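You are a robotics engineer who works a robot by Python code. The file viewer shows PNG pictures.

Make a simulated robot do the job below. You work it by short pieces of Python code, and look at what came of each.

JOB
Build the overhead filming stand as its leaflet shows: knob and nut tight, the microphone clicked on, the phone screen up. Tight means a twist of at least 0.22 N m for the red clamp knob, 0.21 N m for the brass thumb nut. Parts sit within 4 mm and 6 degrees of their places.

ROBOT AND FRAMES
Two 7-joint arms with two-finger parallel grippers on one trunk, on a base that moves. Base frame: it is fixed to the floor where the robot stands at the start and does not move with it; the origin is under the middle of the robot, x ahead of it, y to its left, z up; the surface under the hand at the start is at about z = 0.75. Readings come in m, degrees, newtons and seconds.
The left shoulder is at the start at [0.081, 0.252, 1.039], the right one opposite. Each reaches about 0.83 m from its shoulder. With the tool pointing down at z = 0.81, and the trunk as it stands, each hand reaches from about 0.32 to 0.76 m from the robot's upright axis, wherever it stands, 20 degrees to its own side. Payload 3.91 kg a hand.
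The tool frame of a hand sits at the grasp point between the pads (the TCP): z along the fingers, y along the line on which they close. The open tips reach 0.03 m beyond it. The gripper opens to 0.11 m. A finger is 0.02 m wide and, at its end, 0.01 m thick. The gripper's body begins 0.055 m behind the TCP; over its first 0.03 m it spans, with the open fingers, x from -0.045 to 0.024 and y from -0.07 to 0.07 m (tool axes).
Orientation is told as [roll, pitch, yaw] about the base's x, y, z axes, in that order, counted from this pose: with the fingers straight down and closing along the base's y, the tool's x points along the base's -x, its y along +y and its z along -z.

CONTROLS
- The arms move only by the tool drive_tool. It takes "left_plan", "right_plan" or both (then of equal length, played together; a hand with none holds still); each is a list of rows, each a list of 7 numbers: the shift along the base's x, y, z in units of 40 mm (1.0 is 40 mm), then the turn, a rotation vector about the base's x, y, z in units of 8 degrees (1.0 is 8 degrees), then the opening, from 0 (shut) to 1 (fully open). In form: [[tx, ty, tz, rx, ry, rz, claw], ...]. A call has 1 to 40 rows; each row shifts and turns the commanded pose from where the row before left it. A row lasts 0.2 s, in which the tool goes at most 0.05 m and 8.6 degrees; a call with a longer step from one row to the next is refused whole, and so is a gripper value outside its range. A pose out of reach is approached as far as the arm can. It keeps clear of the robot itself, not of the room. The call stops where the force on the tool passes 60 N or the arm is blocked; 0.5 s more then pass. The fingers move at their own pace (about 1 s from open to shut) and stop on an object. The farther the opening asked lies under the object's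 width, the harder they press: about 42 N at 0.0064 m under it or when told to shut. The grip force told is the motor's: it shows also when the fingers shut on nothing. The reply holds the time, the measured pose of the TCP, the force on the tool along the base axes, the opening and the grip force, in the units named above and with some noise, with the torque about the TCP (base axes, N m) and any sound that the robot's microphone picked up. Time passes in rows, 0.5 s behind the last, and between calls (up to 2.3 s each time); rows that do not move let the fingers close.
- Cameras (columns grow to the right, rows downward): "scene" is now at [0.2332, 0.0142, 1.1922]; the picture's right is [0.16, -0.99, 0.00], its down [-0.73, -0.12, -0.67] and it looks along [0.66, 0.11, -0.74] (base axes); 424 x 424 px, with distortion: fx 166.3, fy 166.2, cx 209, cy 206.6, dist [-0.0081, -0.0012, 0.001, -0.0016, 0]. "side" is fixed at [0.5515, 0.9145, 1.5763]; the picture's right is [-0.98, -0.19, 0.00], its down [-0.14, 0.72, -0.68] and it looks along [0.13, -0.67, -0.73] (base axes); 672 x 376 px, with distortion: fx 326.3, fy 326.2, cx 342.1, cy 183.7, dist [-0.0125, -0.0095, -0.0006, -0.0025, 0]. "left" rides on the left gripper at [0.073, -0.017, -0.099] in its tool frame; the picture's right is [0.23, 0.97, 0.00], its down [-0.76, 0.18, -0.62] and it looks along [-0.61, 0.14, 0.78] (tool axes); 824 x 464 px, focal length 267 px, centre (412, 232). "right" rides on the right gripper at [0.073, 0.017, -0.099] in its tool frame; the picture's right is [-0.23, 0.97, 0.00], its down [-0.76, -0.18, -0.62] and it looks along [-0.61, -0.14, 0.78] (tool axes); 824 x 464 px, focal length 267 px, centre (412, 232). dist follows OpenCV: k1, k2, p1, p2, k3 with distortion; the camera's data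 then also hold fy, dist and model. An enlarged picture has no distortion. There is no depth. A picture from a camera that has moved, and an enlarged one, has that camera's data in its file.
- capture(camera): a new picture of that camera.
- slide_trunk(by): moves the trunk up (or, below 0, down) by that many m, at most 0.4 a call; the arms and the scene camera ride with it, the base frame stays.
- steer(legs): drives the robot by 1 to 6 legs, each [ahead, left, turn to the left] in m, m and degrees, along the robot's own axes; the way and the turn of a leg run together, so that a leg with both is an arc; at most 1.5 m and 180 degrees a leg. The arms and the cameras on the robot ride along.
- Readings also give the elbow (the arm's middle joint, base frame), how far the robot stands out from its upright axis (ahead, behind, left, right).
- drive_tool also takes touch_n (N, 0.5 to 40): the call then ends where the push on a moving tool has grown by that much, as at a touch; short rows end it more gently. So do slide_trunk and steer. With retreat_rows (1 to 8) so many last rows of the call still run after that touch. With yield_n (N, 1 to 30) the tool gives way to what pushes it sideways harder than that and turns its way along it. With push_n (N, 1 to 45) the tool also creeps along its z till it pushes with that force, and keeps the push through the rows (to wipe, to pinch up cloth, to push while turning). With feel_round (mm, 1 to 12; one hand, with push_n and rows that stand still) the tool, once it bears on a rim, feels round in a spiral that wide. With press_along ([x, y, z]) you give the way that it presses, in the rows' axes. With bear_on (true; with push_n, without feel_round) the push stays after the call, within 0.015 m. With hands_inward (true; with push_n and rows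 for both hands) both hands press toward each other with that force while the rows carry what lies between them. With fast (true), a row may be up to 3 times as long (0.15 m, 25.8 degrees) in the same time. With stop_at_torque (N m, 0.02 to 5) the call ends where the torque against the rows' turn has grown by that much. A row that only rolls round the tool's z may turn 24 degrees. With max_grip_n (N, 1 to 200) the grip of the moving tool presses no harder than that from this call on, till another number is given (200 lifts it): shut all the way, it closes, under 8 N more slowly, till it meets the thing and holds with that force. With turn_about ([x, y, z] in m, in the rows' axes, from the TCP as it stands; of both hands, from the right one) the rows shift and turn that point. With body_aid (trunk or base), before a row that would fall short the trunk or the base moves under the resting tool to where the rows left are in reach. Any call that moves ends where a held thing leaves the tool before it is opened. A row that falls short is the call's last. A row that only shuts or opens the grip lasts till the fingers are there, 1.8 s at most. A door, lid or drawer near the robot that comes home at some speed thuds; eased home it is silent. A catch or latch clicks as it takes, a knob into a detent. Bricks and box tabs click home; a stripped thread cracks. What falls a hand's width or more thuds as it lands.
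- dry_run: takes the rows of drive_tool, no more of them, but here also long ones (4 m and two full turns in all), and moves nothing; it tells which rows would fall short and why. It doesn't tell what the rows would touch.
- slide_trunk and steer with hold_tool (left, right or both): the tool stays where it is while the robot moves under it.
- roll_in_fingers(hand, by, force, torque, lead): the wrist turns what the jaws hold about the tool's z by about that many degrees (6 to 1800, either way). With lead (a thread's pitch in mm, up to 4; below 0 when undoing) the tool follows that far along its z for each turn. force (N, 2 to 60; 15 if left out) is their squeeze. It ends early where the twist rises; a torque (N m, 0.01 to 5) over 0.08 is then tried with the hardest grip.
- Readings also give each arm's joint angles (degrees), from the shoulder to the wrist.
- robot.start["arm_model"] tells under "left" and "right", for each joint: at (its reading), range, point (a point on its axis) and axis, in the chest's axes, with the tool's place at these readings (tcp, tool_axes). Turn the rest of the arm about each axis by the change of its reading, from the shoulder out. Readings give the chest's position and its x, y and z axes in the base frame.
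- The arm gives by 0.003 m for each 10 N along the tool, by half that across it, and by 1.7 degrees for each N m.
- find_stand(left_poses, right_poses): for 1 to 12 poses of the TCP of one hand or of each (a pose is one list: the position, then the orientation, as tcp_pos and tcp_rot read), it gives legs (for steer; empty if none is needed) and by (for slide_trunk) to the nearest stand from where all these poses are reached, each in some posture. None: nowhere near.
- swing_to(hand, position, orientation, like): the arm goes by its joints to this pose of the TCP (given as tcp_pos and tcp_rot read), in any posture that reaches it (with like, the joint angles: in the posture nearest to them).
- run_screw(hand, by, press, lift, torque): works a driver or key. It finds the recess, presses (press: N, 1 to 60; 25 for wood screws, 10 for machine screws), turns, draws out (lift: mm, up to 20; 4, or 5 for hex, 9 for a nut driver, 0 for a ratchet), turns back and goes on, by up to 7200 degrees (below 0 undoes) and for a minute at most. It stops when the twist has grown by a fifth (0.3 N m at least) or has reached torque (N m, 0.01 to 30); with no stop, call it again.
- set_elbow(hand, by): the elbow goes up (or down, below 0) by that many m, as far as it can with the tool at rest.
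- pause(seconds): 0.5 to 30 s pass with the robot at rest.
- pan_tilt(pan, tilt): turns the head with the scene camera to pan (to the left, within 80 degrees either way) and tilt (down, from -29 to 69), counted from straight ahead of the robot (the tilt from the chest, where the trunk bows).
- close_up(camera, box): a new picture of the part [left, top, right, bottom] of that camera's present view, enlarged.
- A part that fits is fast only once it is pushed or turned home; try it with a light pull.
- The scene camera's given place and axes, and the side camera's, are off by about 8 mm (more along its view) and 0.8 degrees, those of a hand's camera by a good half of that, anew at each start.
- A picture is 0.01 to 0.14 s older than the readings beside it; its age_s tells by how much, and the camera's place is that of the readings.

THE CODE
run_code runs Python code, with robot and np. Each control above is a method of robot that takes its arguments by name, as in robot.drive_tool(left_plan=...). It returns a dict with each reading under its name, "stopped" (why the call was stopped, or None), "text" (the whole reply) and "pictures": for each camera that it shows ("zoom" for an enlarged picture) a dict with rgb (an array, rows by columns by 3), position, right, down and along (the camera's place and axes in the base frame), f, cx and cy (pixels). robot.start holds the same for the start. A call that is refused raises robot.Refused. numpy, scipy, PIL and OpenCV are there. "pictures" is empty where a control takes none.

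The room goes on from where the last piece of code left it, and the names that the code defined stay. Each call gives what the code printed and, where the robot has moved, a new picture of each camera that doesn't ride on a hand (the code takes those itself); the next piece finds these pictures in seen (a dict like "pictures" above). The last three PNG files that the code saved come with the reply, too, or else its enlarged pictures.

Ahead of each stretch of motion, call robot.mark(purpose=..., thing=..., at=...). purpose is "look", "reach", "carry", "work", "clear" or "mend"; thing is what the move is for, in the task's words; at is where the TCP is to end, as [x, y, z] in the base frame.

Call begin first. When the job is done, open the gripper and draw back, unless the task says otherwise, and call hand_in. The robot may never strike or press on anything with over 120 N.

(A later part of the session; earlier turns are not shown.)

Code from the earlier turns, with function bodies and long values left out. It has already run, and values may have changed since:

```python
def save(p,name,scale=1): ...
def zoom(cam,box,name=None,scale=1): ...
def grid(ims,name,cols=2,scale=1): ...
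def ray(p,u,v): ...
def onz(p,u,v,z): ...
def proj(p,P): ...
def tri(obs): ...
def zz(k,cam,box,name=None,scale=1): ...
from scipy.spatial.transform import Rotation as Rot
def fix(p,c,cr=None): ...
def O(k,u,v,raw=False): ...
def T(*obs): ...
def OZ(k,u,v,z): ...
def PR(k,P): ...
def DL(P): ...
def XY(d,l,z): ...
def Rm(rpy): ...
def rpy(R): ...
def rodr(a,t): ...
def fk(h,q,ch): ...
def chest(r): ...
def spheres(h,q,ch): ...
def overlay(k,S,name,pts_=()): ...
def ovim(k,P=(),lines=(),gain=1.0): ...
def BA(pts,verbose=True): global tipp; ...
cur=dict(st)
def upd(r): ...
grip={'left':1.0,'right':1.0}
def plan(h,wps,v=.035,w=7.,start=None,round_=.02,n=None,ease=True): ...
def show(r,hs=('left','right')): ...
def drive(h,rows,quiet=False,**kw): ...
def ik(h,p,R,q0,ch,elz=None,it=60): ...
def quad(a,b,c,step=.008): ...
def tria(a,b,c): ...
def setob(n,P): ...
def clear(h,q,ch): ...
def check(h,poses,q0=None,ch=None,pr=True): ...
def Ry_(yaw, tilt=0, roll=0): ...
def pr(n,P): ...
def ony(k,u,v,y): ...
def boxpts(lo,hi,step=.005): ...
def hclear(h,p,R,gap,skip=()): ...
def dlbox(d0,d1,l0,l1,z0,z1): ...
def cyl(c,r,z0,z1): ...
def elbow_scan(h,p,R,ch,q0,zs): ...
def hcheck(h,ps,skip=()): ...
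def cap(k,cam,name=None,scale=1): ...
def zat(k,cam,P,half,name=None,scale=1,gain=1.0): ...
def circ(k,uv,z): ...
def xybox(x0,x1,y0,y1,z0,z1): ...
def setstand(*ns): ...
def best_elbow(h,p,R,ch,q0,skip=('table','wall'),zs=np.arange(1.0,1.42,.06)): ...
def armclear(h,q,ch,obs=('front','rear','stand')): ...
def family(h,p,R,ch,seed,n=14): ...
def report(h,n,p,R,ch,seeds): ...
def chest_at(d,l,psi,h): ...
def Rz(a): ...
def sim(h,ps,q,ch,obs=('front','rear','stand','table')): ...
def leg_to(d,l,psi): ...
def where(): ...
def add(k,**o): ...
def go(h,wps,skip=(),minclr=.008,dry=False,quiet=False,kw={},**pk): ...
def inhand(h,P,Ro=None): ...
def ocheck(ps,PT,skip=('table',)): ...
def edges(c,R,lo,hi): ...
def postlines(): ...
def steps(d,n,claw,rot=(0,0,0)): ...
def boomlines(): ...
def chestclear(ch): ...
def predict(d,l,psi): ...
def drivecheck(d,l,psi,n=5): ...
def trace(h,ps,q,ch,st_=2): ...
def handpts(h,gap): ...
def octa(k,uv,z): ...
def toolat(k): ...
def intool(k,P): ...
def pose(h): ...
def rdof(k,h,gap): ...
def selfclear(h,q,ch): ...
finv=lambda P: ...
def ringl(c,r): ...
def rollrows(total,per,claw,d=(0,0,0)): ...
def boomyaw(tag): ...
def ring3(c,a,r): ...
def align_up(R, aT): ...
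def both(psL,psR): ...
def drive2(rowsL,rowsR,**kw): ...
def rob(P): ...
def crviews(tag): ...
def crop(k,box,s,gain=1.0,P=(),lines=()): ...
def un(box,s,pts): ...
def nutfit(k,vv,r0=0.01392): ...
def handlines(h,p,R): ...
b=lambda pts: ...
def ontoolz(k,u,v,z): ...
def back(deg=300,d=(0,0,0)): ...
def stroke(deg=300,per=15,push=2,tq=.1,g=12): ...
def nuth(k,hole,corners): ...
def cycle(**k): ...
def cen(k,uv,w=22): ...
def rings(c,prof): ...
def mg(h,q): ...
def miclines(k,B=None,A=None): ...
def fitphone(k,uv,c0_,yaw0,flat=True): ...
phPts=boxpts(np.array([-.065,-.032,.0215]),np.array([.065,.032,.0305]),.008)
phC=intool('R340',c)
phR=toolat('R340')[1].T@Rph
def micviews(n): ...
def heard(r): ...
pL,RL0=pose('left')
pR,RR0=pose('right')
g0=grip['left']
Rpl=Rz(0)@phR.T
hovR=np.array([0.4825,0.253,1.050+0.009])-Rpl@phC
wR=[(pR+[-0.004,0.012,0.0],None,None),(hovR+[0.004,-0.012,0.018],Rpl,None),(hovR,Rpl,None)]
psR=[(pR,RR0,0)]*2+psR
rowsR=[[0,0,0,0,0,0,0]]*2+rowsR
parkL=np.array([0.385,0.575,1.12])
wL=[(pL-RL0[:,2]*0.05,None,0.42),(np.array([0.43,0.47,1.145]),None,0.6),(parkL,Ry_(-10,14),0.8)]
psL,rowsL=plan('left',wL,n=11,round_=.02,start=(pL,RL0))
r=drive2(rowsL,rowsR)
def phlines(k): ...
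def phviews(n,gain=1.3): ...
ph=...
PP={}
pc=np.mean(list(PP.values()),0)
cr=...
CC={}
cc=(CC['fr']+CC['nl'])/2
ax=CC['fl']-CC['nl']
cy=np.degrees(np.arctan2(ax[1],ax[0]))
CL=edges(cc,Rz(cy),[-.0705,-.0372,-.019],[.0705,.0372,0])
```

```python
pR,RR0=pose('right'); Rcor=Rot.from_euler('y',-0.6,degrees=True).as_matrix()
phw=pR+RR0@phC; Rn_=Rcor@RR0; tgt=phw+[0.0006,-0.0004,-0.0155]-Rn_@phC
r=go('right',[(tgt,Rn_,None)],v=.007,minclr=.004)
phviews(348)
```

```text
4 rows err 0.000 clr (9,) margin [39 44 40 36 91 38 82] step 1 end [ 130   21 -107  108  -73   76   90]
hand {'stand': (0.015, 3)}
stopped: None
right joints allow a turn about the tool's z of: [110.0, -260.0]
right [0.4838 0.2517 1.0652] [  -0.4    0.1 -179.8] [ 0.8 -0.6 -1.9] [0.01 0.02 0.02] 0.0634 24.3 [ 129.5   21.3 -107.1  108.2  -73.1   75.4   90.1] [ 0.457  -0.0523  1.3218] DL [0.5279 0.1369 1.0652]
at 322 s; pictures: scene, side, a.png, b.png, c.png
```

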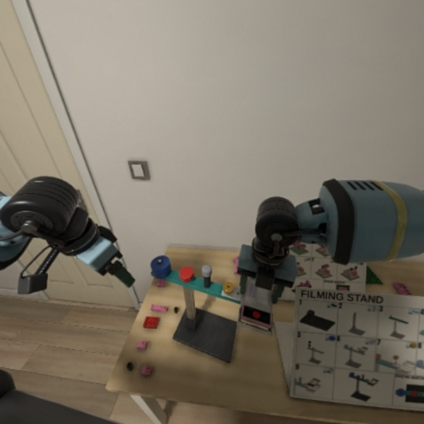

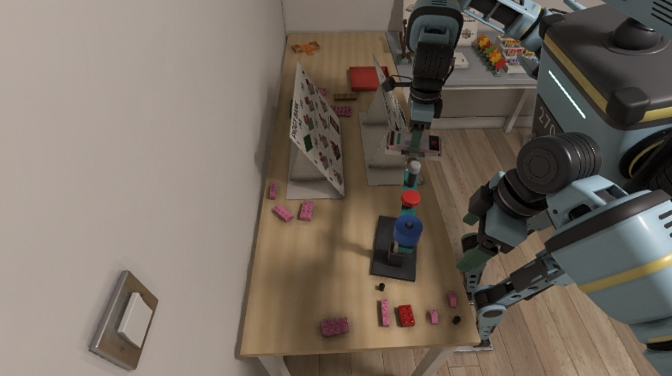

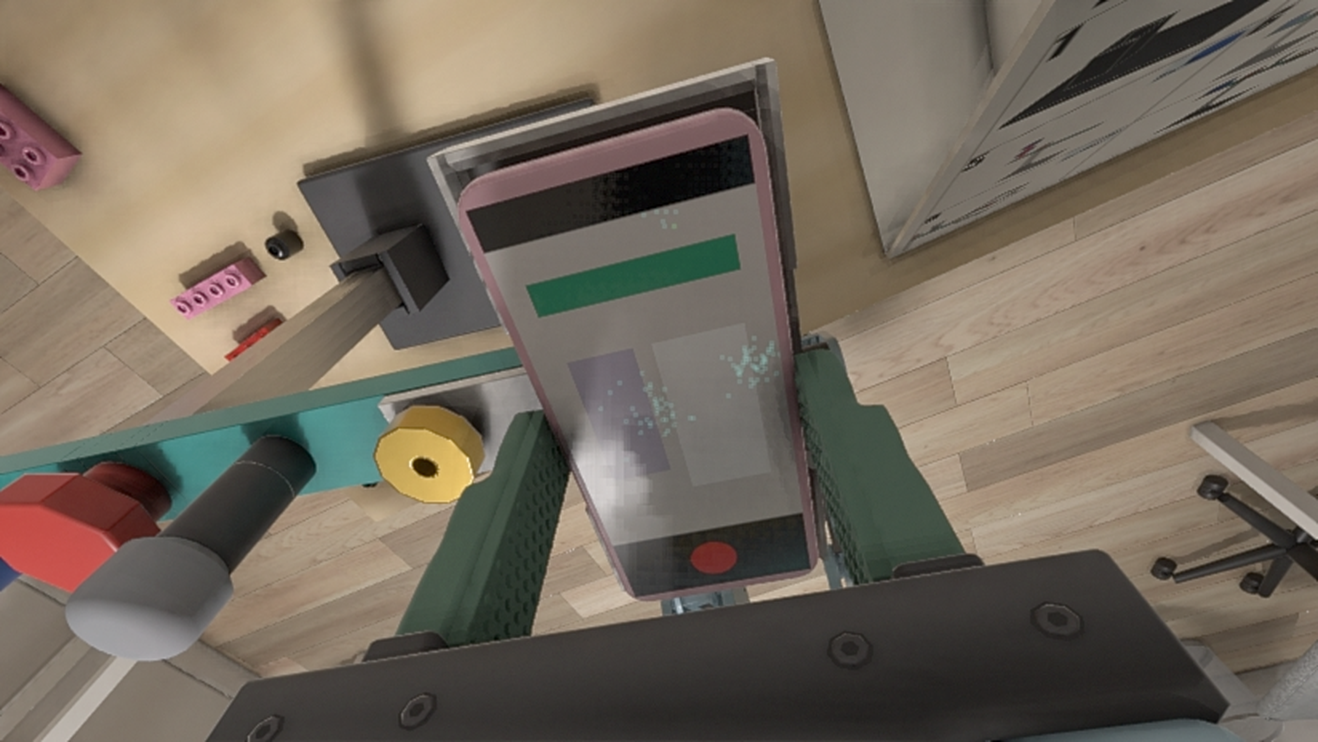

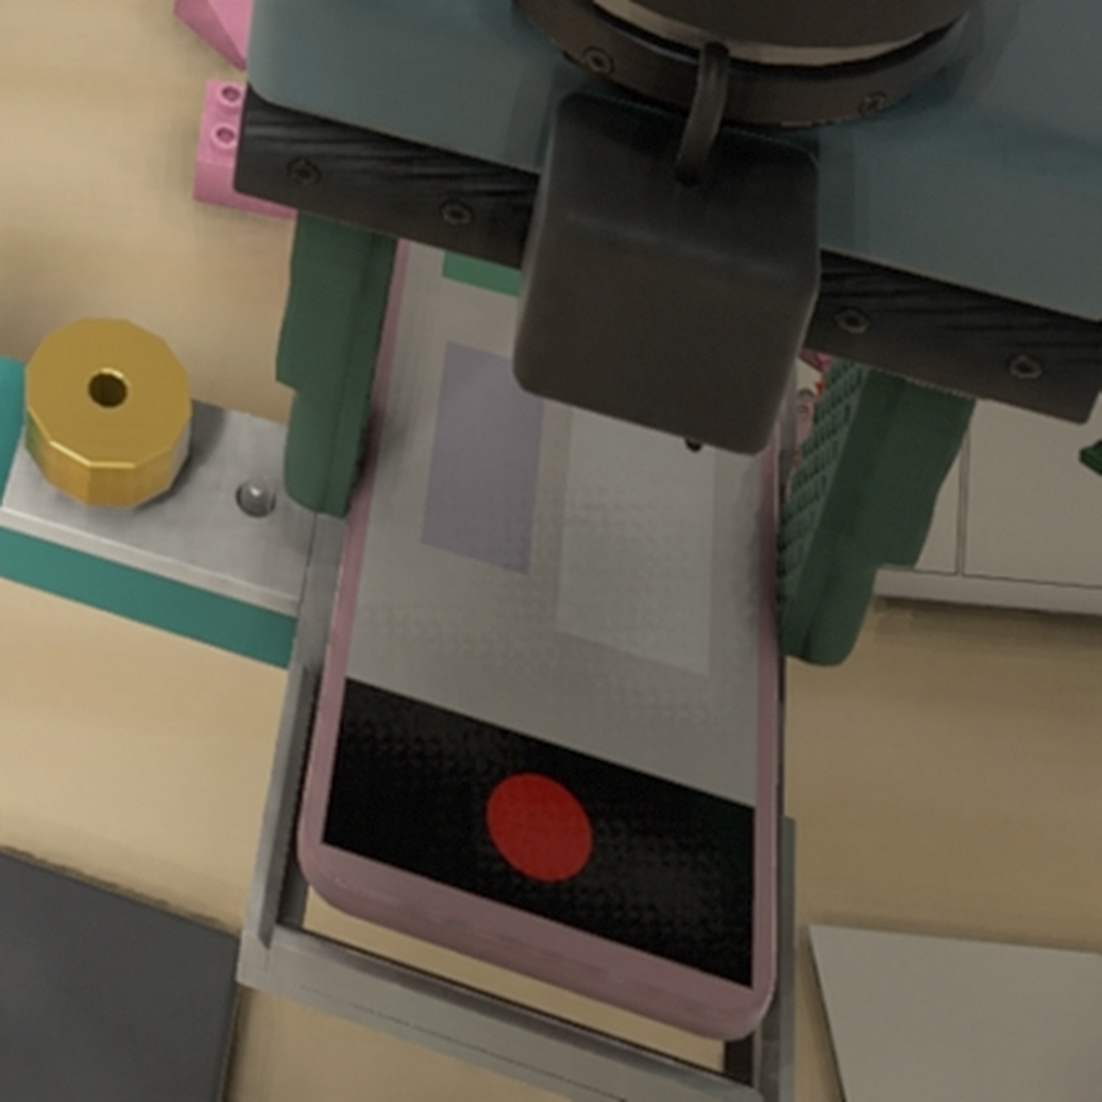

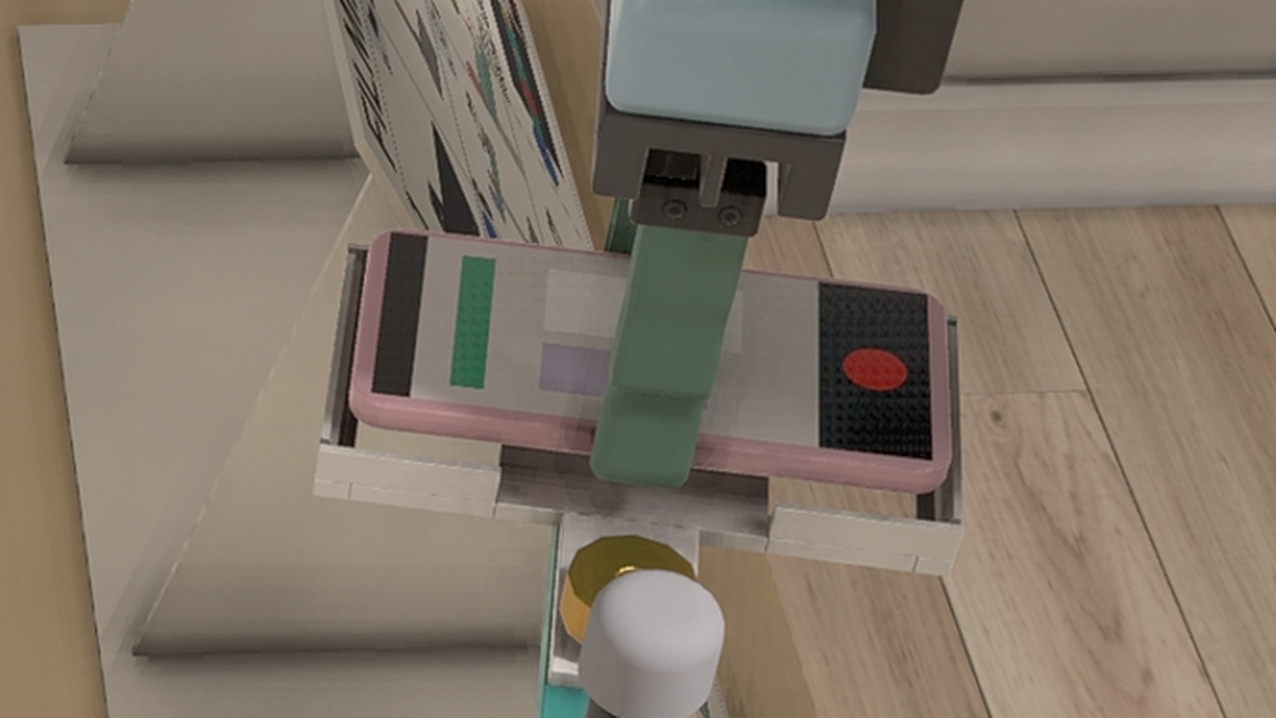

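```python
ph=dict(fl=[('R348',467,210),('S348',372,393)],fr=[('R348',748,135),('S348',391,233)],nl=[('R348',636,595),('S348',932,460),('C348',323,843)],nr=[('R348',810,568),('S348',927,293),('C348',752,987)])
PP={}
for n,o in ph.items(): PP[n],e=T(*o); print(n,PP[n],np.round(e,4))
pc=np.mean(list(PP.values()),0); ax=(PP['fl']+PP['fr']-PP['nl']-PP['nr'])/2; print('phone',pc,np.degrees(np.arctan2(ax[1],ax[0])),np.degrees(ax[2]/.121))
cr=dict(fl=[('R348',428,157),('S348',319,444)],fr=[('R348',773,58),('S348',349,245)],nl=[('S348',962,521),('C348',243,940)])
CC={}
for n,o in cr.items(): CC[n],e=T(*o); print(n,CC[n],np.round(e,4))
CC['nr']=OZ('S348',958,316,1.0305); print(CC['nr'])
print('cradle',np.mean(list(CC.values()),0))
# single-camera differences
for k,pu,cu in(('S348',[(372,393),(391,233),(932,460),(927,293)],[(319,444),(349,245),(962,521),(958,316)]),):
    A=np.array([OZ(k,*x,pc[2]) for x in pu]);B=np.array([OZ(k,*x,1.0307) for x in cu]); print(A.mean(0),B.mean(0),[np.degrees(np.arctan2(*(M[0]+M[1]-M[2]-M[3])[[1,0]])) for M in(A,B)])
```

```text
fl [0.5421 0.2811 1.0413] [0.0004 0.0004]
fr [0.5424 0.2233 1.0408] [0.0002 0.0002]
nl [0.4205 0.2805 1.0413] [0.0002 0.0002 0.0001]
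nr [0.4207 0.223  1.0414] [0.0002 0.0002 0.0002]
phone [0.4815 0.252  1.0412] 0.22210433096759602 -0.15727575353096593
fl [0.552  0.2884 1.031 ] [0.0003 0.0003]
fr [0.552  0.2159 1.0301] [0.0006 0.0006]
nl [0.4109 0.2884 1.0312] [0.0013 0.0013]
[0.411  0.2157 1.0305]
cradle [0.4815 0.2521 1.0307]
[0.4812 0.2518 1.0412] [0.4815 0.2518 1.0307] [np.float64(0.5139292022024401), np.float64(0.3964609421042362)]
at 322 s; pictures: none, as the robot has not moved
```

```python
r=drive('right',steps([0,0,-0.016],11,0),touch_n=3); print(heard(r))
phviews(349)
```

```text
stopped: stopped in row 11 (right hand): the force on the tool changed by as much as was asked; the commanded pose now lies on the row's line, as far along as the tool got
right joints allow a turn about the tool's z of: [110.0, -260.0] | stopped in row 11 (right hand): the force on the tool changed by as much as was asked; the commanded pose now lies on the row's line, as far along as the tool got
right [0.4828 0.2505 1.0516] [  -0.4    0.2 -179.8] [-0.3 -0.2 -0.9] [-0.04  0.01  0.02] 0.0634 23.8 [ 128.3   21.3 -107.9  108.6  -74.6   74.4   90.6] [ 0.4586 -0.0499  1.316 ] DL [0.5267 0.1359 1.0516]
None
at 324 s; pictures: scene, side, a.png, b.png, c.png
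```

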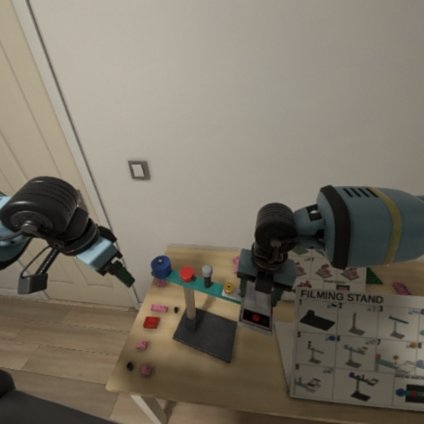

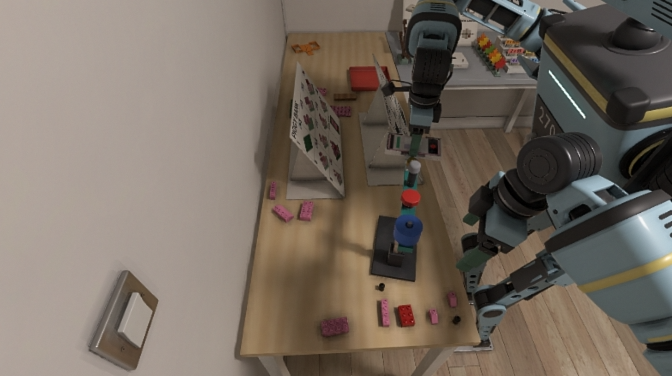

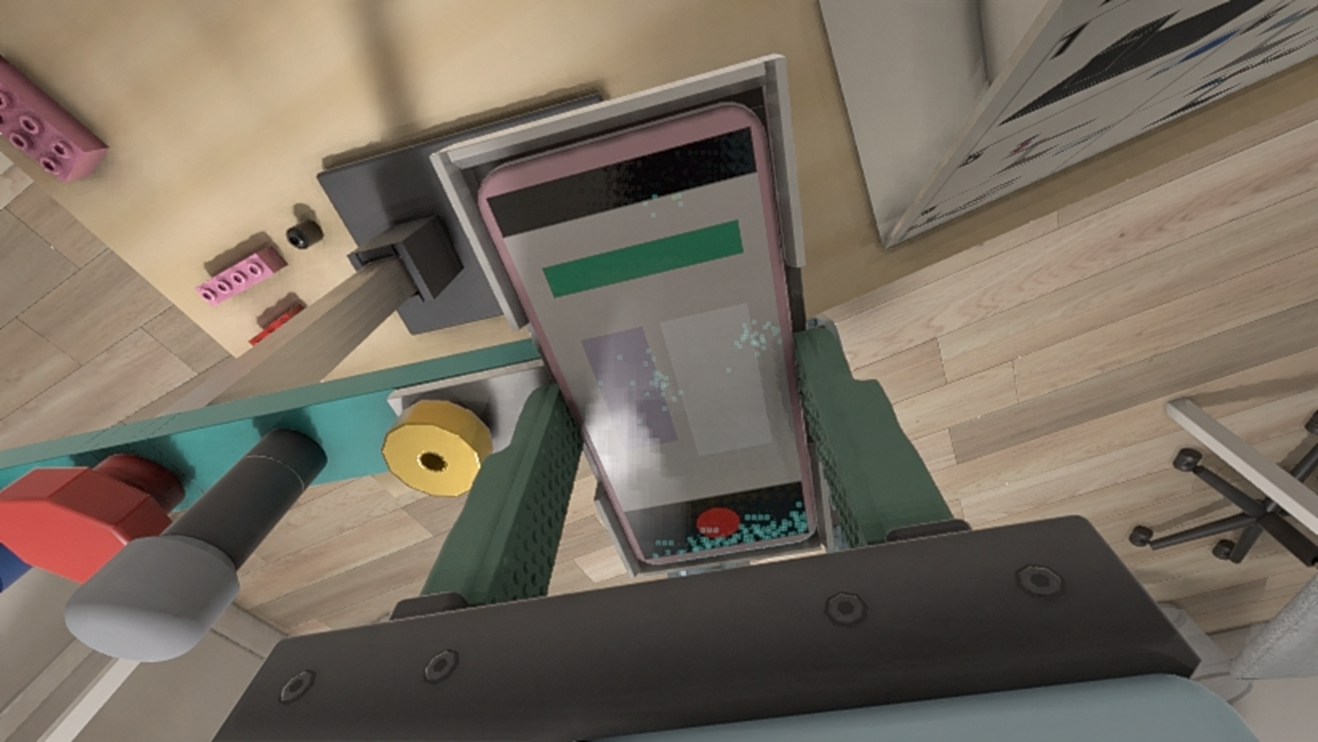

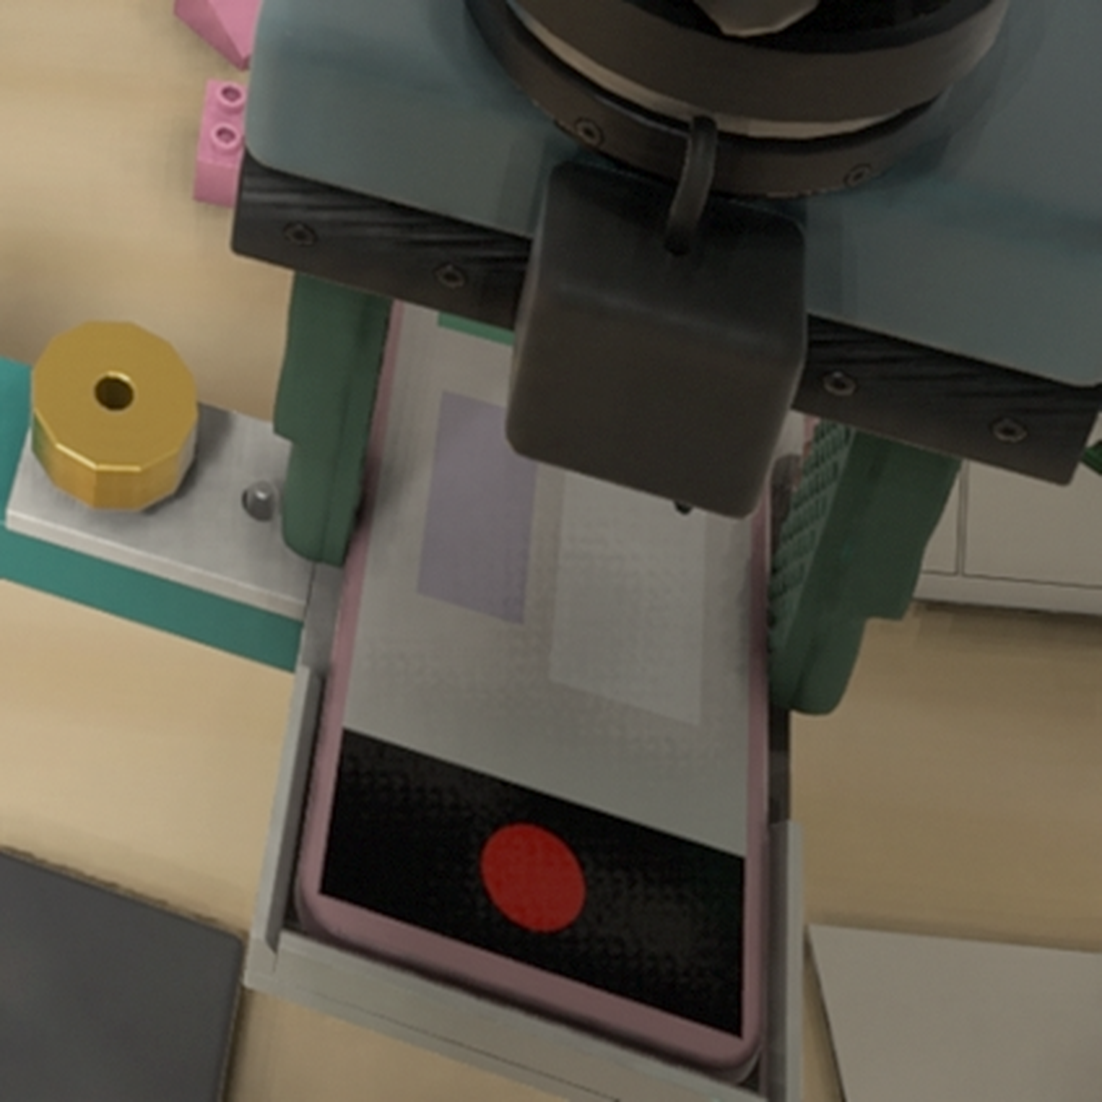

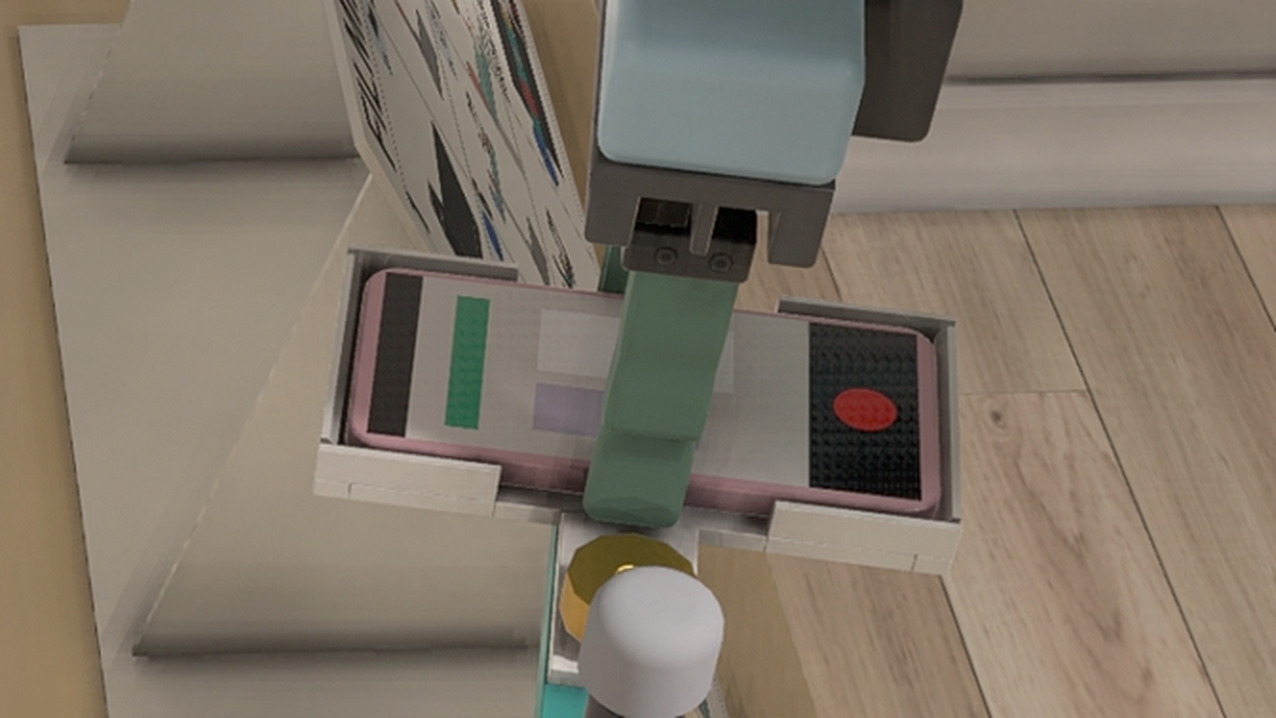

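```python
pR,RR0=pose('right')
parkR=rob([0.34,-0.30,1.15])
robot.mark(purpose='clear',thing='phone',at=[float(x) for x in parkR])
r=drive('right',[[0,0,0,0,0,0,0.635]],max_grip_n=200); print(heard(r))
zat('C350','scene',[0.478,0.253,1.035],0.085,None,scale=2.6); save(ovim('C350',gain=1.3),'b.png')
wR=[(pR+[0,0,0.035],None,0.635),(pR+[-0.003,-0.02,0.085],None,0.72),(parkR,Ry_(-168),0.8)]
ps,rows=go('right',wR,dry=True,round_=.012,v=.03); print(np.round([p for p,R,g in ps[:4]],4))
print(DL(parkR))
```

```text
stopped: None
right joints allow a turn about the tool's z of: [110.0, -260.0]
right [0.4827 0.2505 1.0516] [  -0.4    0.1 -179.8] [0. 0. 0.] [-0.03  0.02  0.01] 0.0694 0.0 [ 128.3   21.3 -107.9  108.6  -74.6   74.4   90.6] [ 0.4586 -0.0499  1.316 ] DL [0.5266 0.136  1.0516]
None
13 rows err 0.000 clr (9,) margin [27 45 40 16 91 18 82] step 5 end [ 143   68 -104  128  -68   97   57]
hand {'stand': (0.013, 0)}
[[0.482  0.25   1.0641]
 [0.4817 0.2482 1.0879]
 [0.4804 0.2394 1.1145]
 [0.4785 0.2248 1.1351]]
[ 0.4393 -0.1068  1.15  ]
at 325 s; pictures: scene, side, b.png
```

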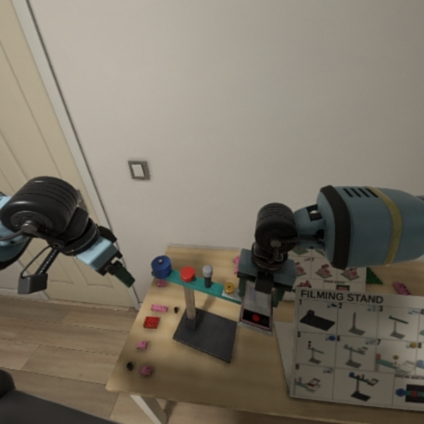

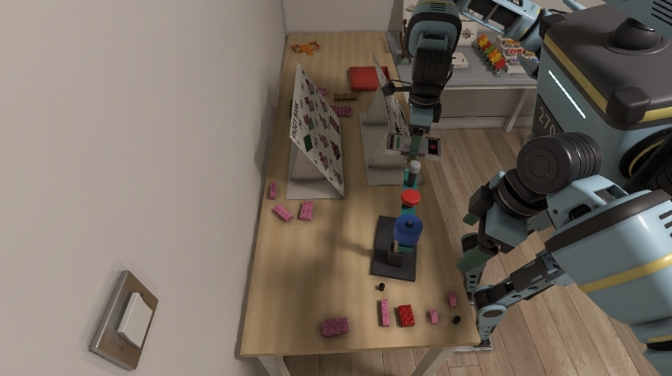

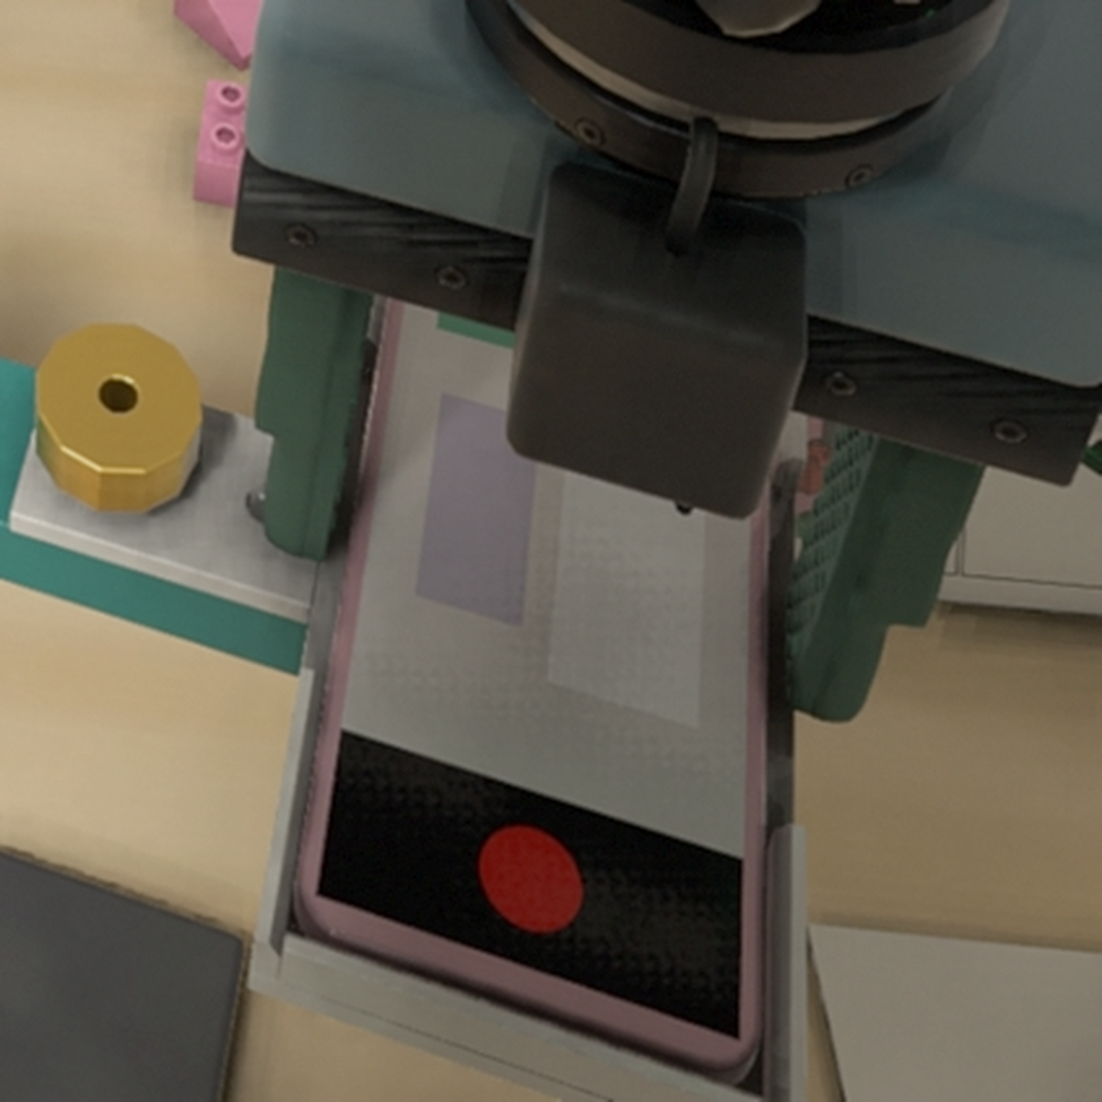

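```python
r=go('right',wR,round_=.012,v=.03); print(heard(r))
zat('C351','scene',[0.483,0.38,0.93],0.22,None,scale=2.7); save(ovim('C351',gain=1.25),'a.png')
zat('S351','side',[0.483,0.36,0.97],0.13,None,scale=1.9); save(ovim('S351',gain=1.25),'b.png')
zat('C352','scene',XY(0.48,-0.17,0.85),0.17,None,scale=2.7); save(ovim('C352',gain=1.4),'c.png')
```

```text
13 rows err 0.000 clr (9,) margin [27 45 40 16 91 18 82] step 5 end [ 143   68 -104  128  -68   97   57]
hand {'stand': (0.013, 0)}
stopped: None
right joints allow a turn about the tool's z of: [120.0, -230.0]
right [ 0.4525 -0.0048  1.1483] [   0.2    0.5 -168.1] [ 0.5 -0.2  0.7] [-0.01  0.03  0.  ] 0.0875 0.0 [ 141.4   68.2 -102.4  128.6  -69.1   97.1   57. ] [ 0.3153 -0.2792  1.2904] DL [ 0.4399 -0.1061  1.1483]
None
at 328 s; pictures: scene, side, a.png, b.png, c.png
```

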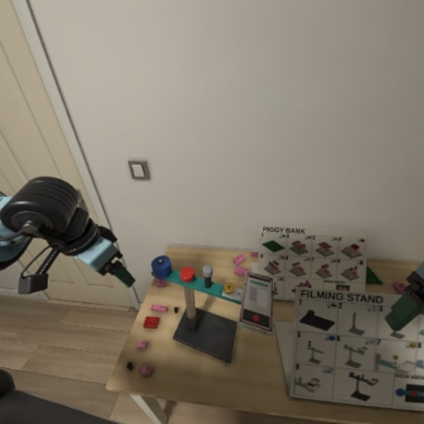

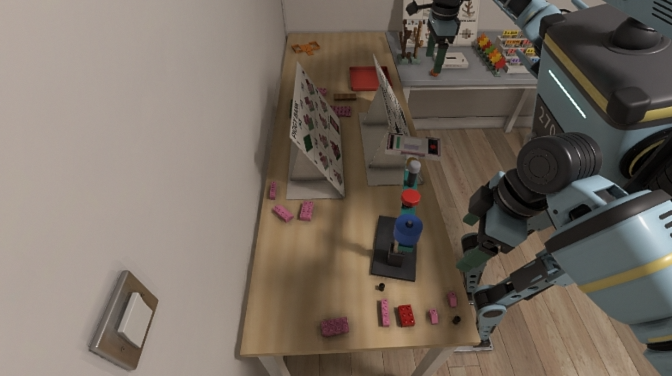

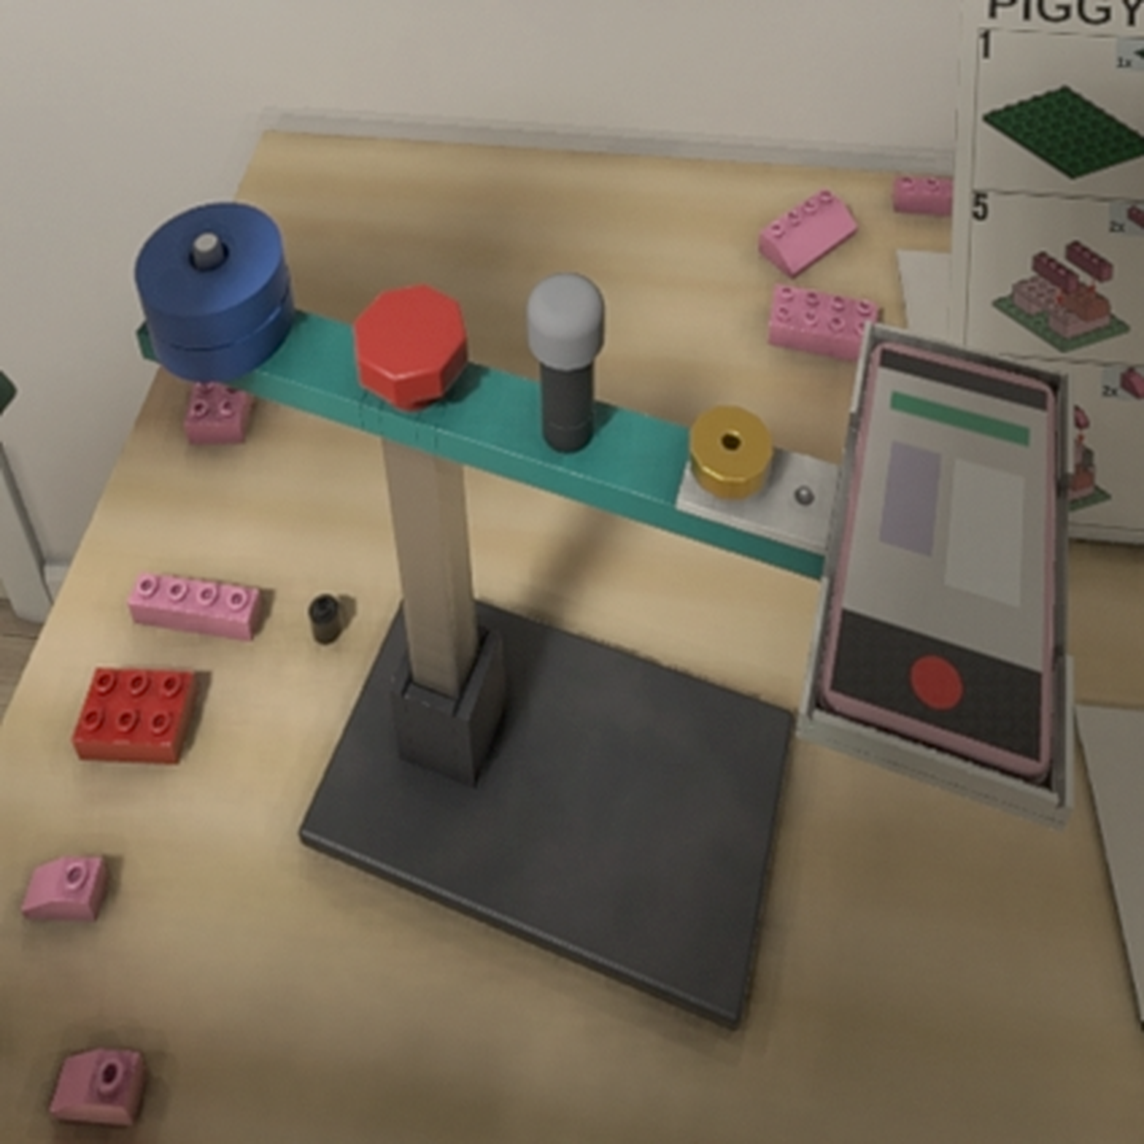

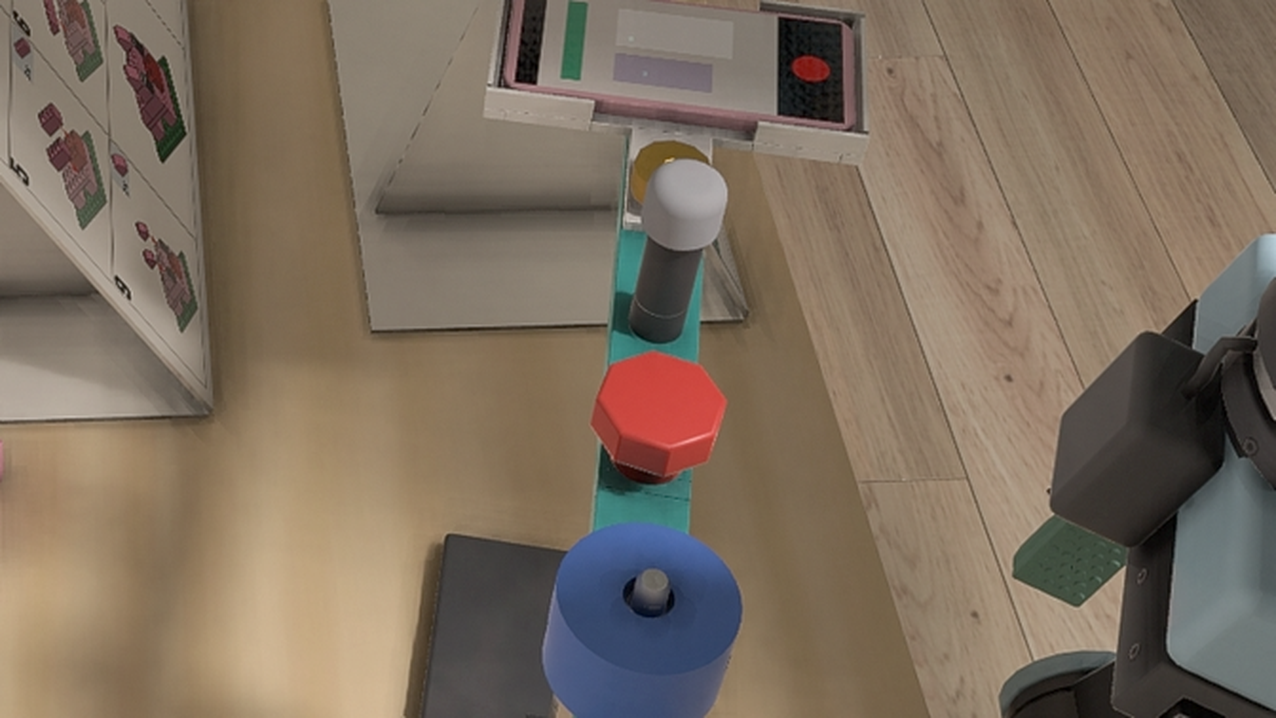

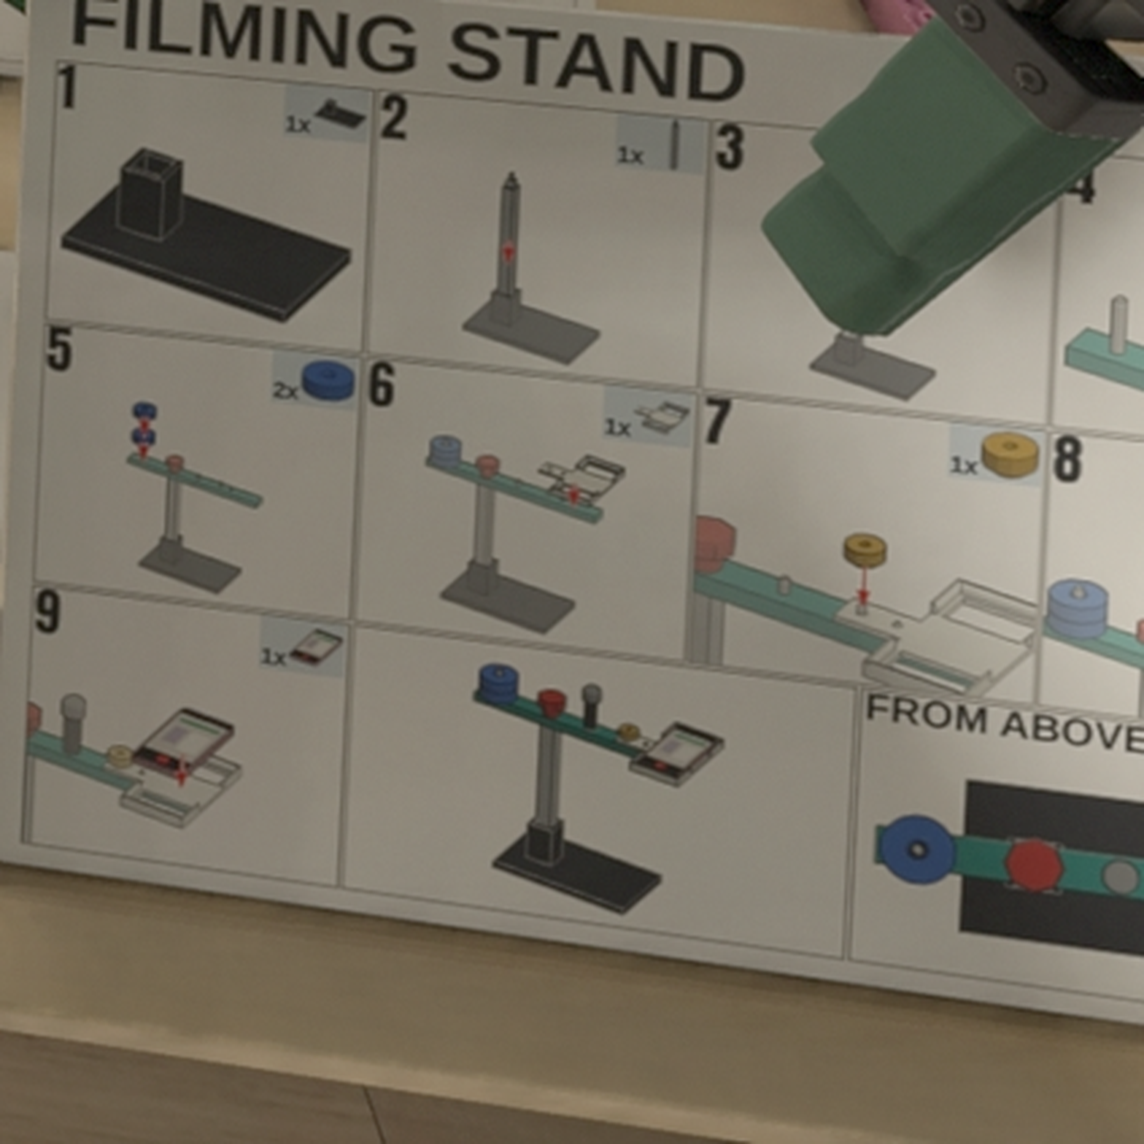

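```python
zat('S353','side',[0.483,0.253,1.035],0.045,None,scale=1.9); zat('C353','scene',[0.482,0.253,1.03],0.10,None,scale=2.6)
zat('S354','side',[0.484,0.523,1.035],0.04,None,scale=1.3); zat('C354','scene',[0.484,0.523,1.035],0.04,None,scale=1.8); zat('L354','left',[0.484,0.523,1.035],0.04,None,scale=1.0)
pinT,e=T(('S351',652,581),('C351',207,243)); print('tall pin',pinT,e)
kn,e=T(('S351',660,400),('C351',412,329)); print('knob',kn,e)
nt=OZ('C351',731,441,1.0365); print('nut',nt)
wl=[ring3(np.array([pinT[0],pinT[1],z]),np.array([0,0,1.]),.0265)[0] for z in(1.0155,1.034,1.052)]
grid([ovim('S354',lines=wl,gain=1.4),ovim('C354',lines=wl,gain=1.4)],'a.png')
grid([ovim('S353',gain=1.3)[120:660,250:1030],ovim('C353',gain=1.3)[::2,::2]],'b.png')
now=robot.capture(camera='side')['pictures']['side']['rgb']; st0=robot.start['pictures']['side']['rgb']
grid([st0[:,200:620],now[:,200:620]],'c.png',scale=2.1)
```

```text
tall pin [0.4844 0.5239 1.0579] [0.0001, 0.0001]
knob [0.4836 0.4413 1.0436] [0.0003, 0.0003]
nut [0.4822 0.3238 1.0365]
at 328 s; pictures: a.png, b.png, c.png
```

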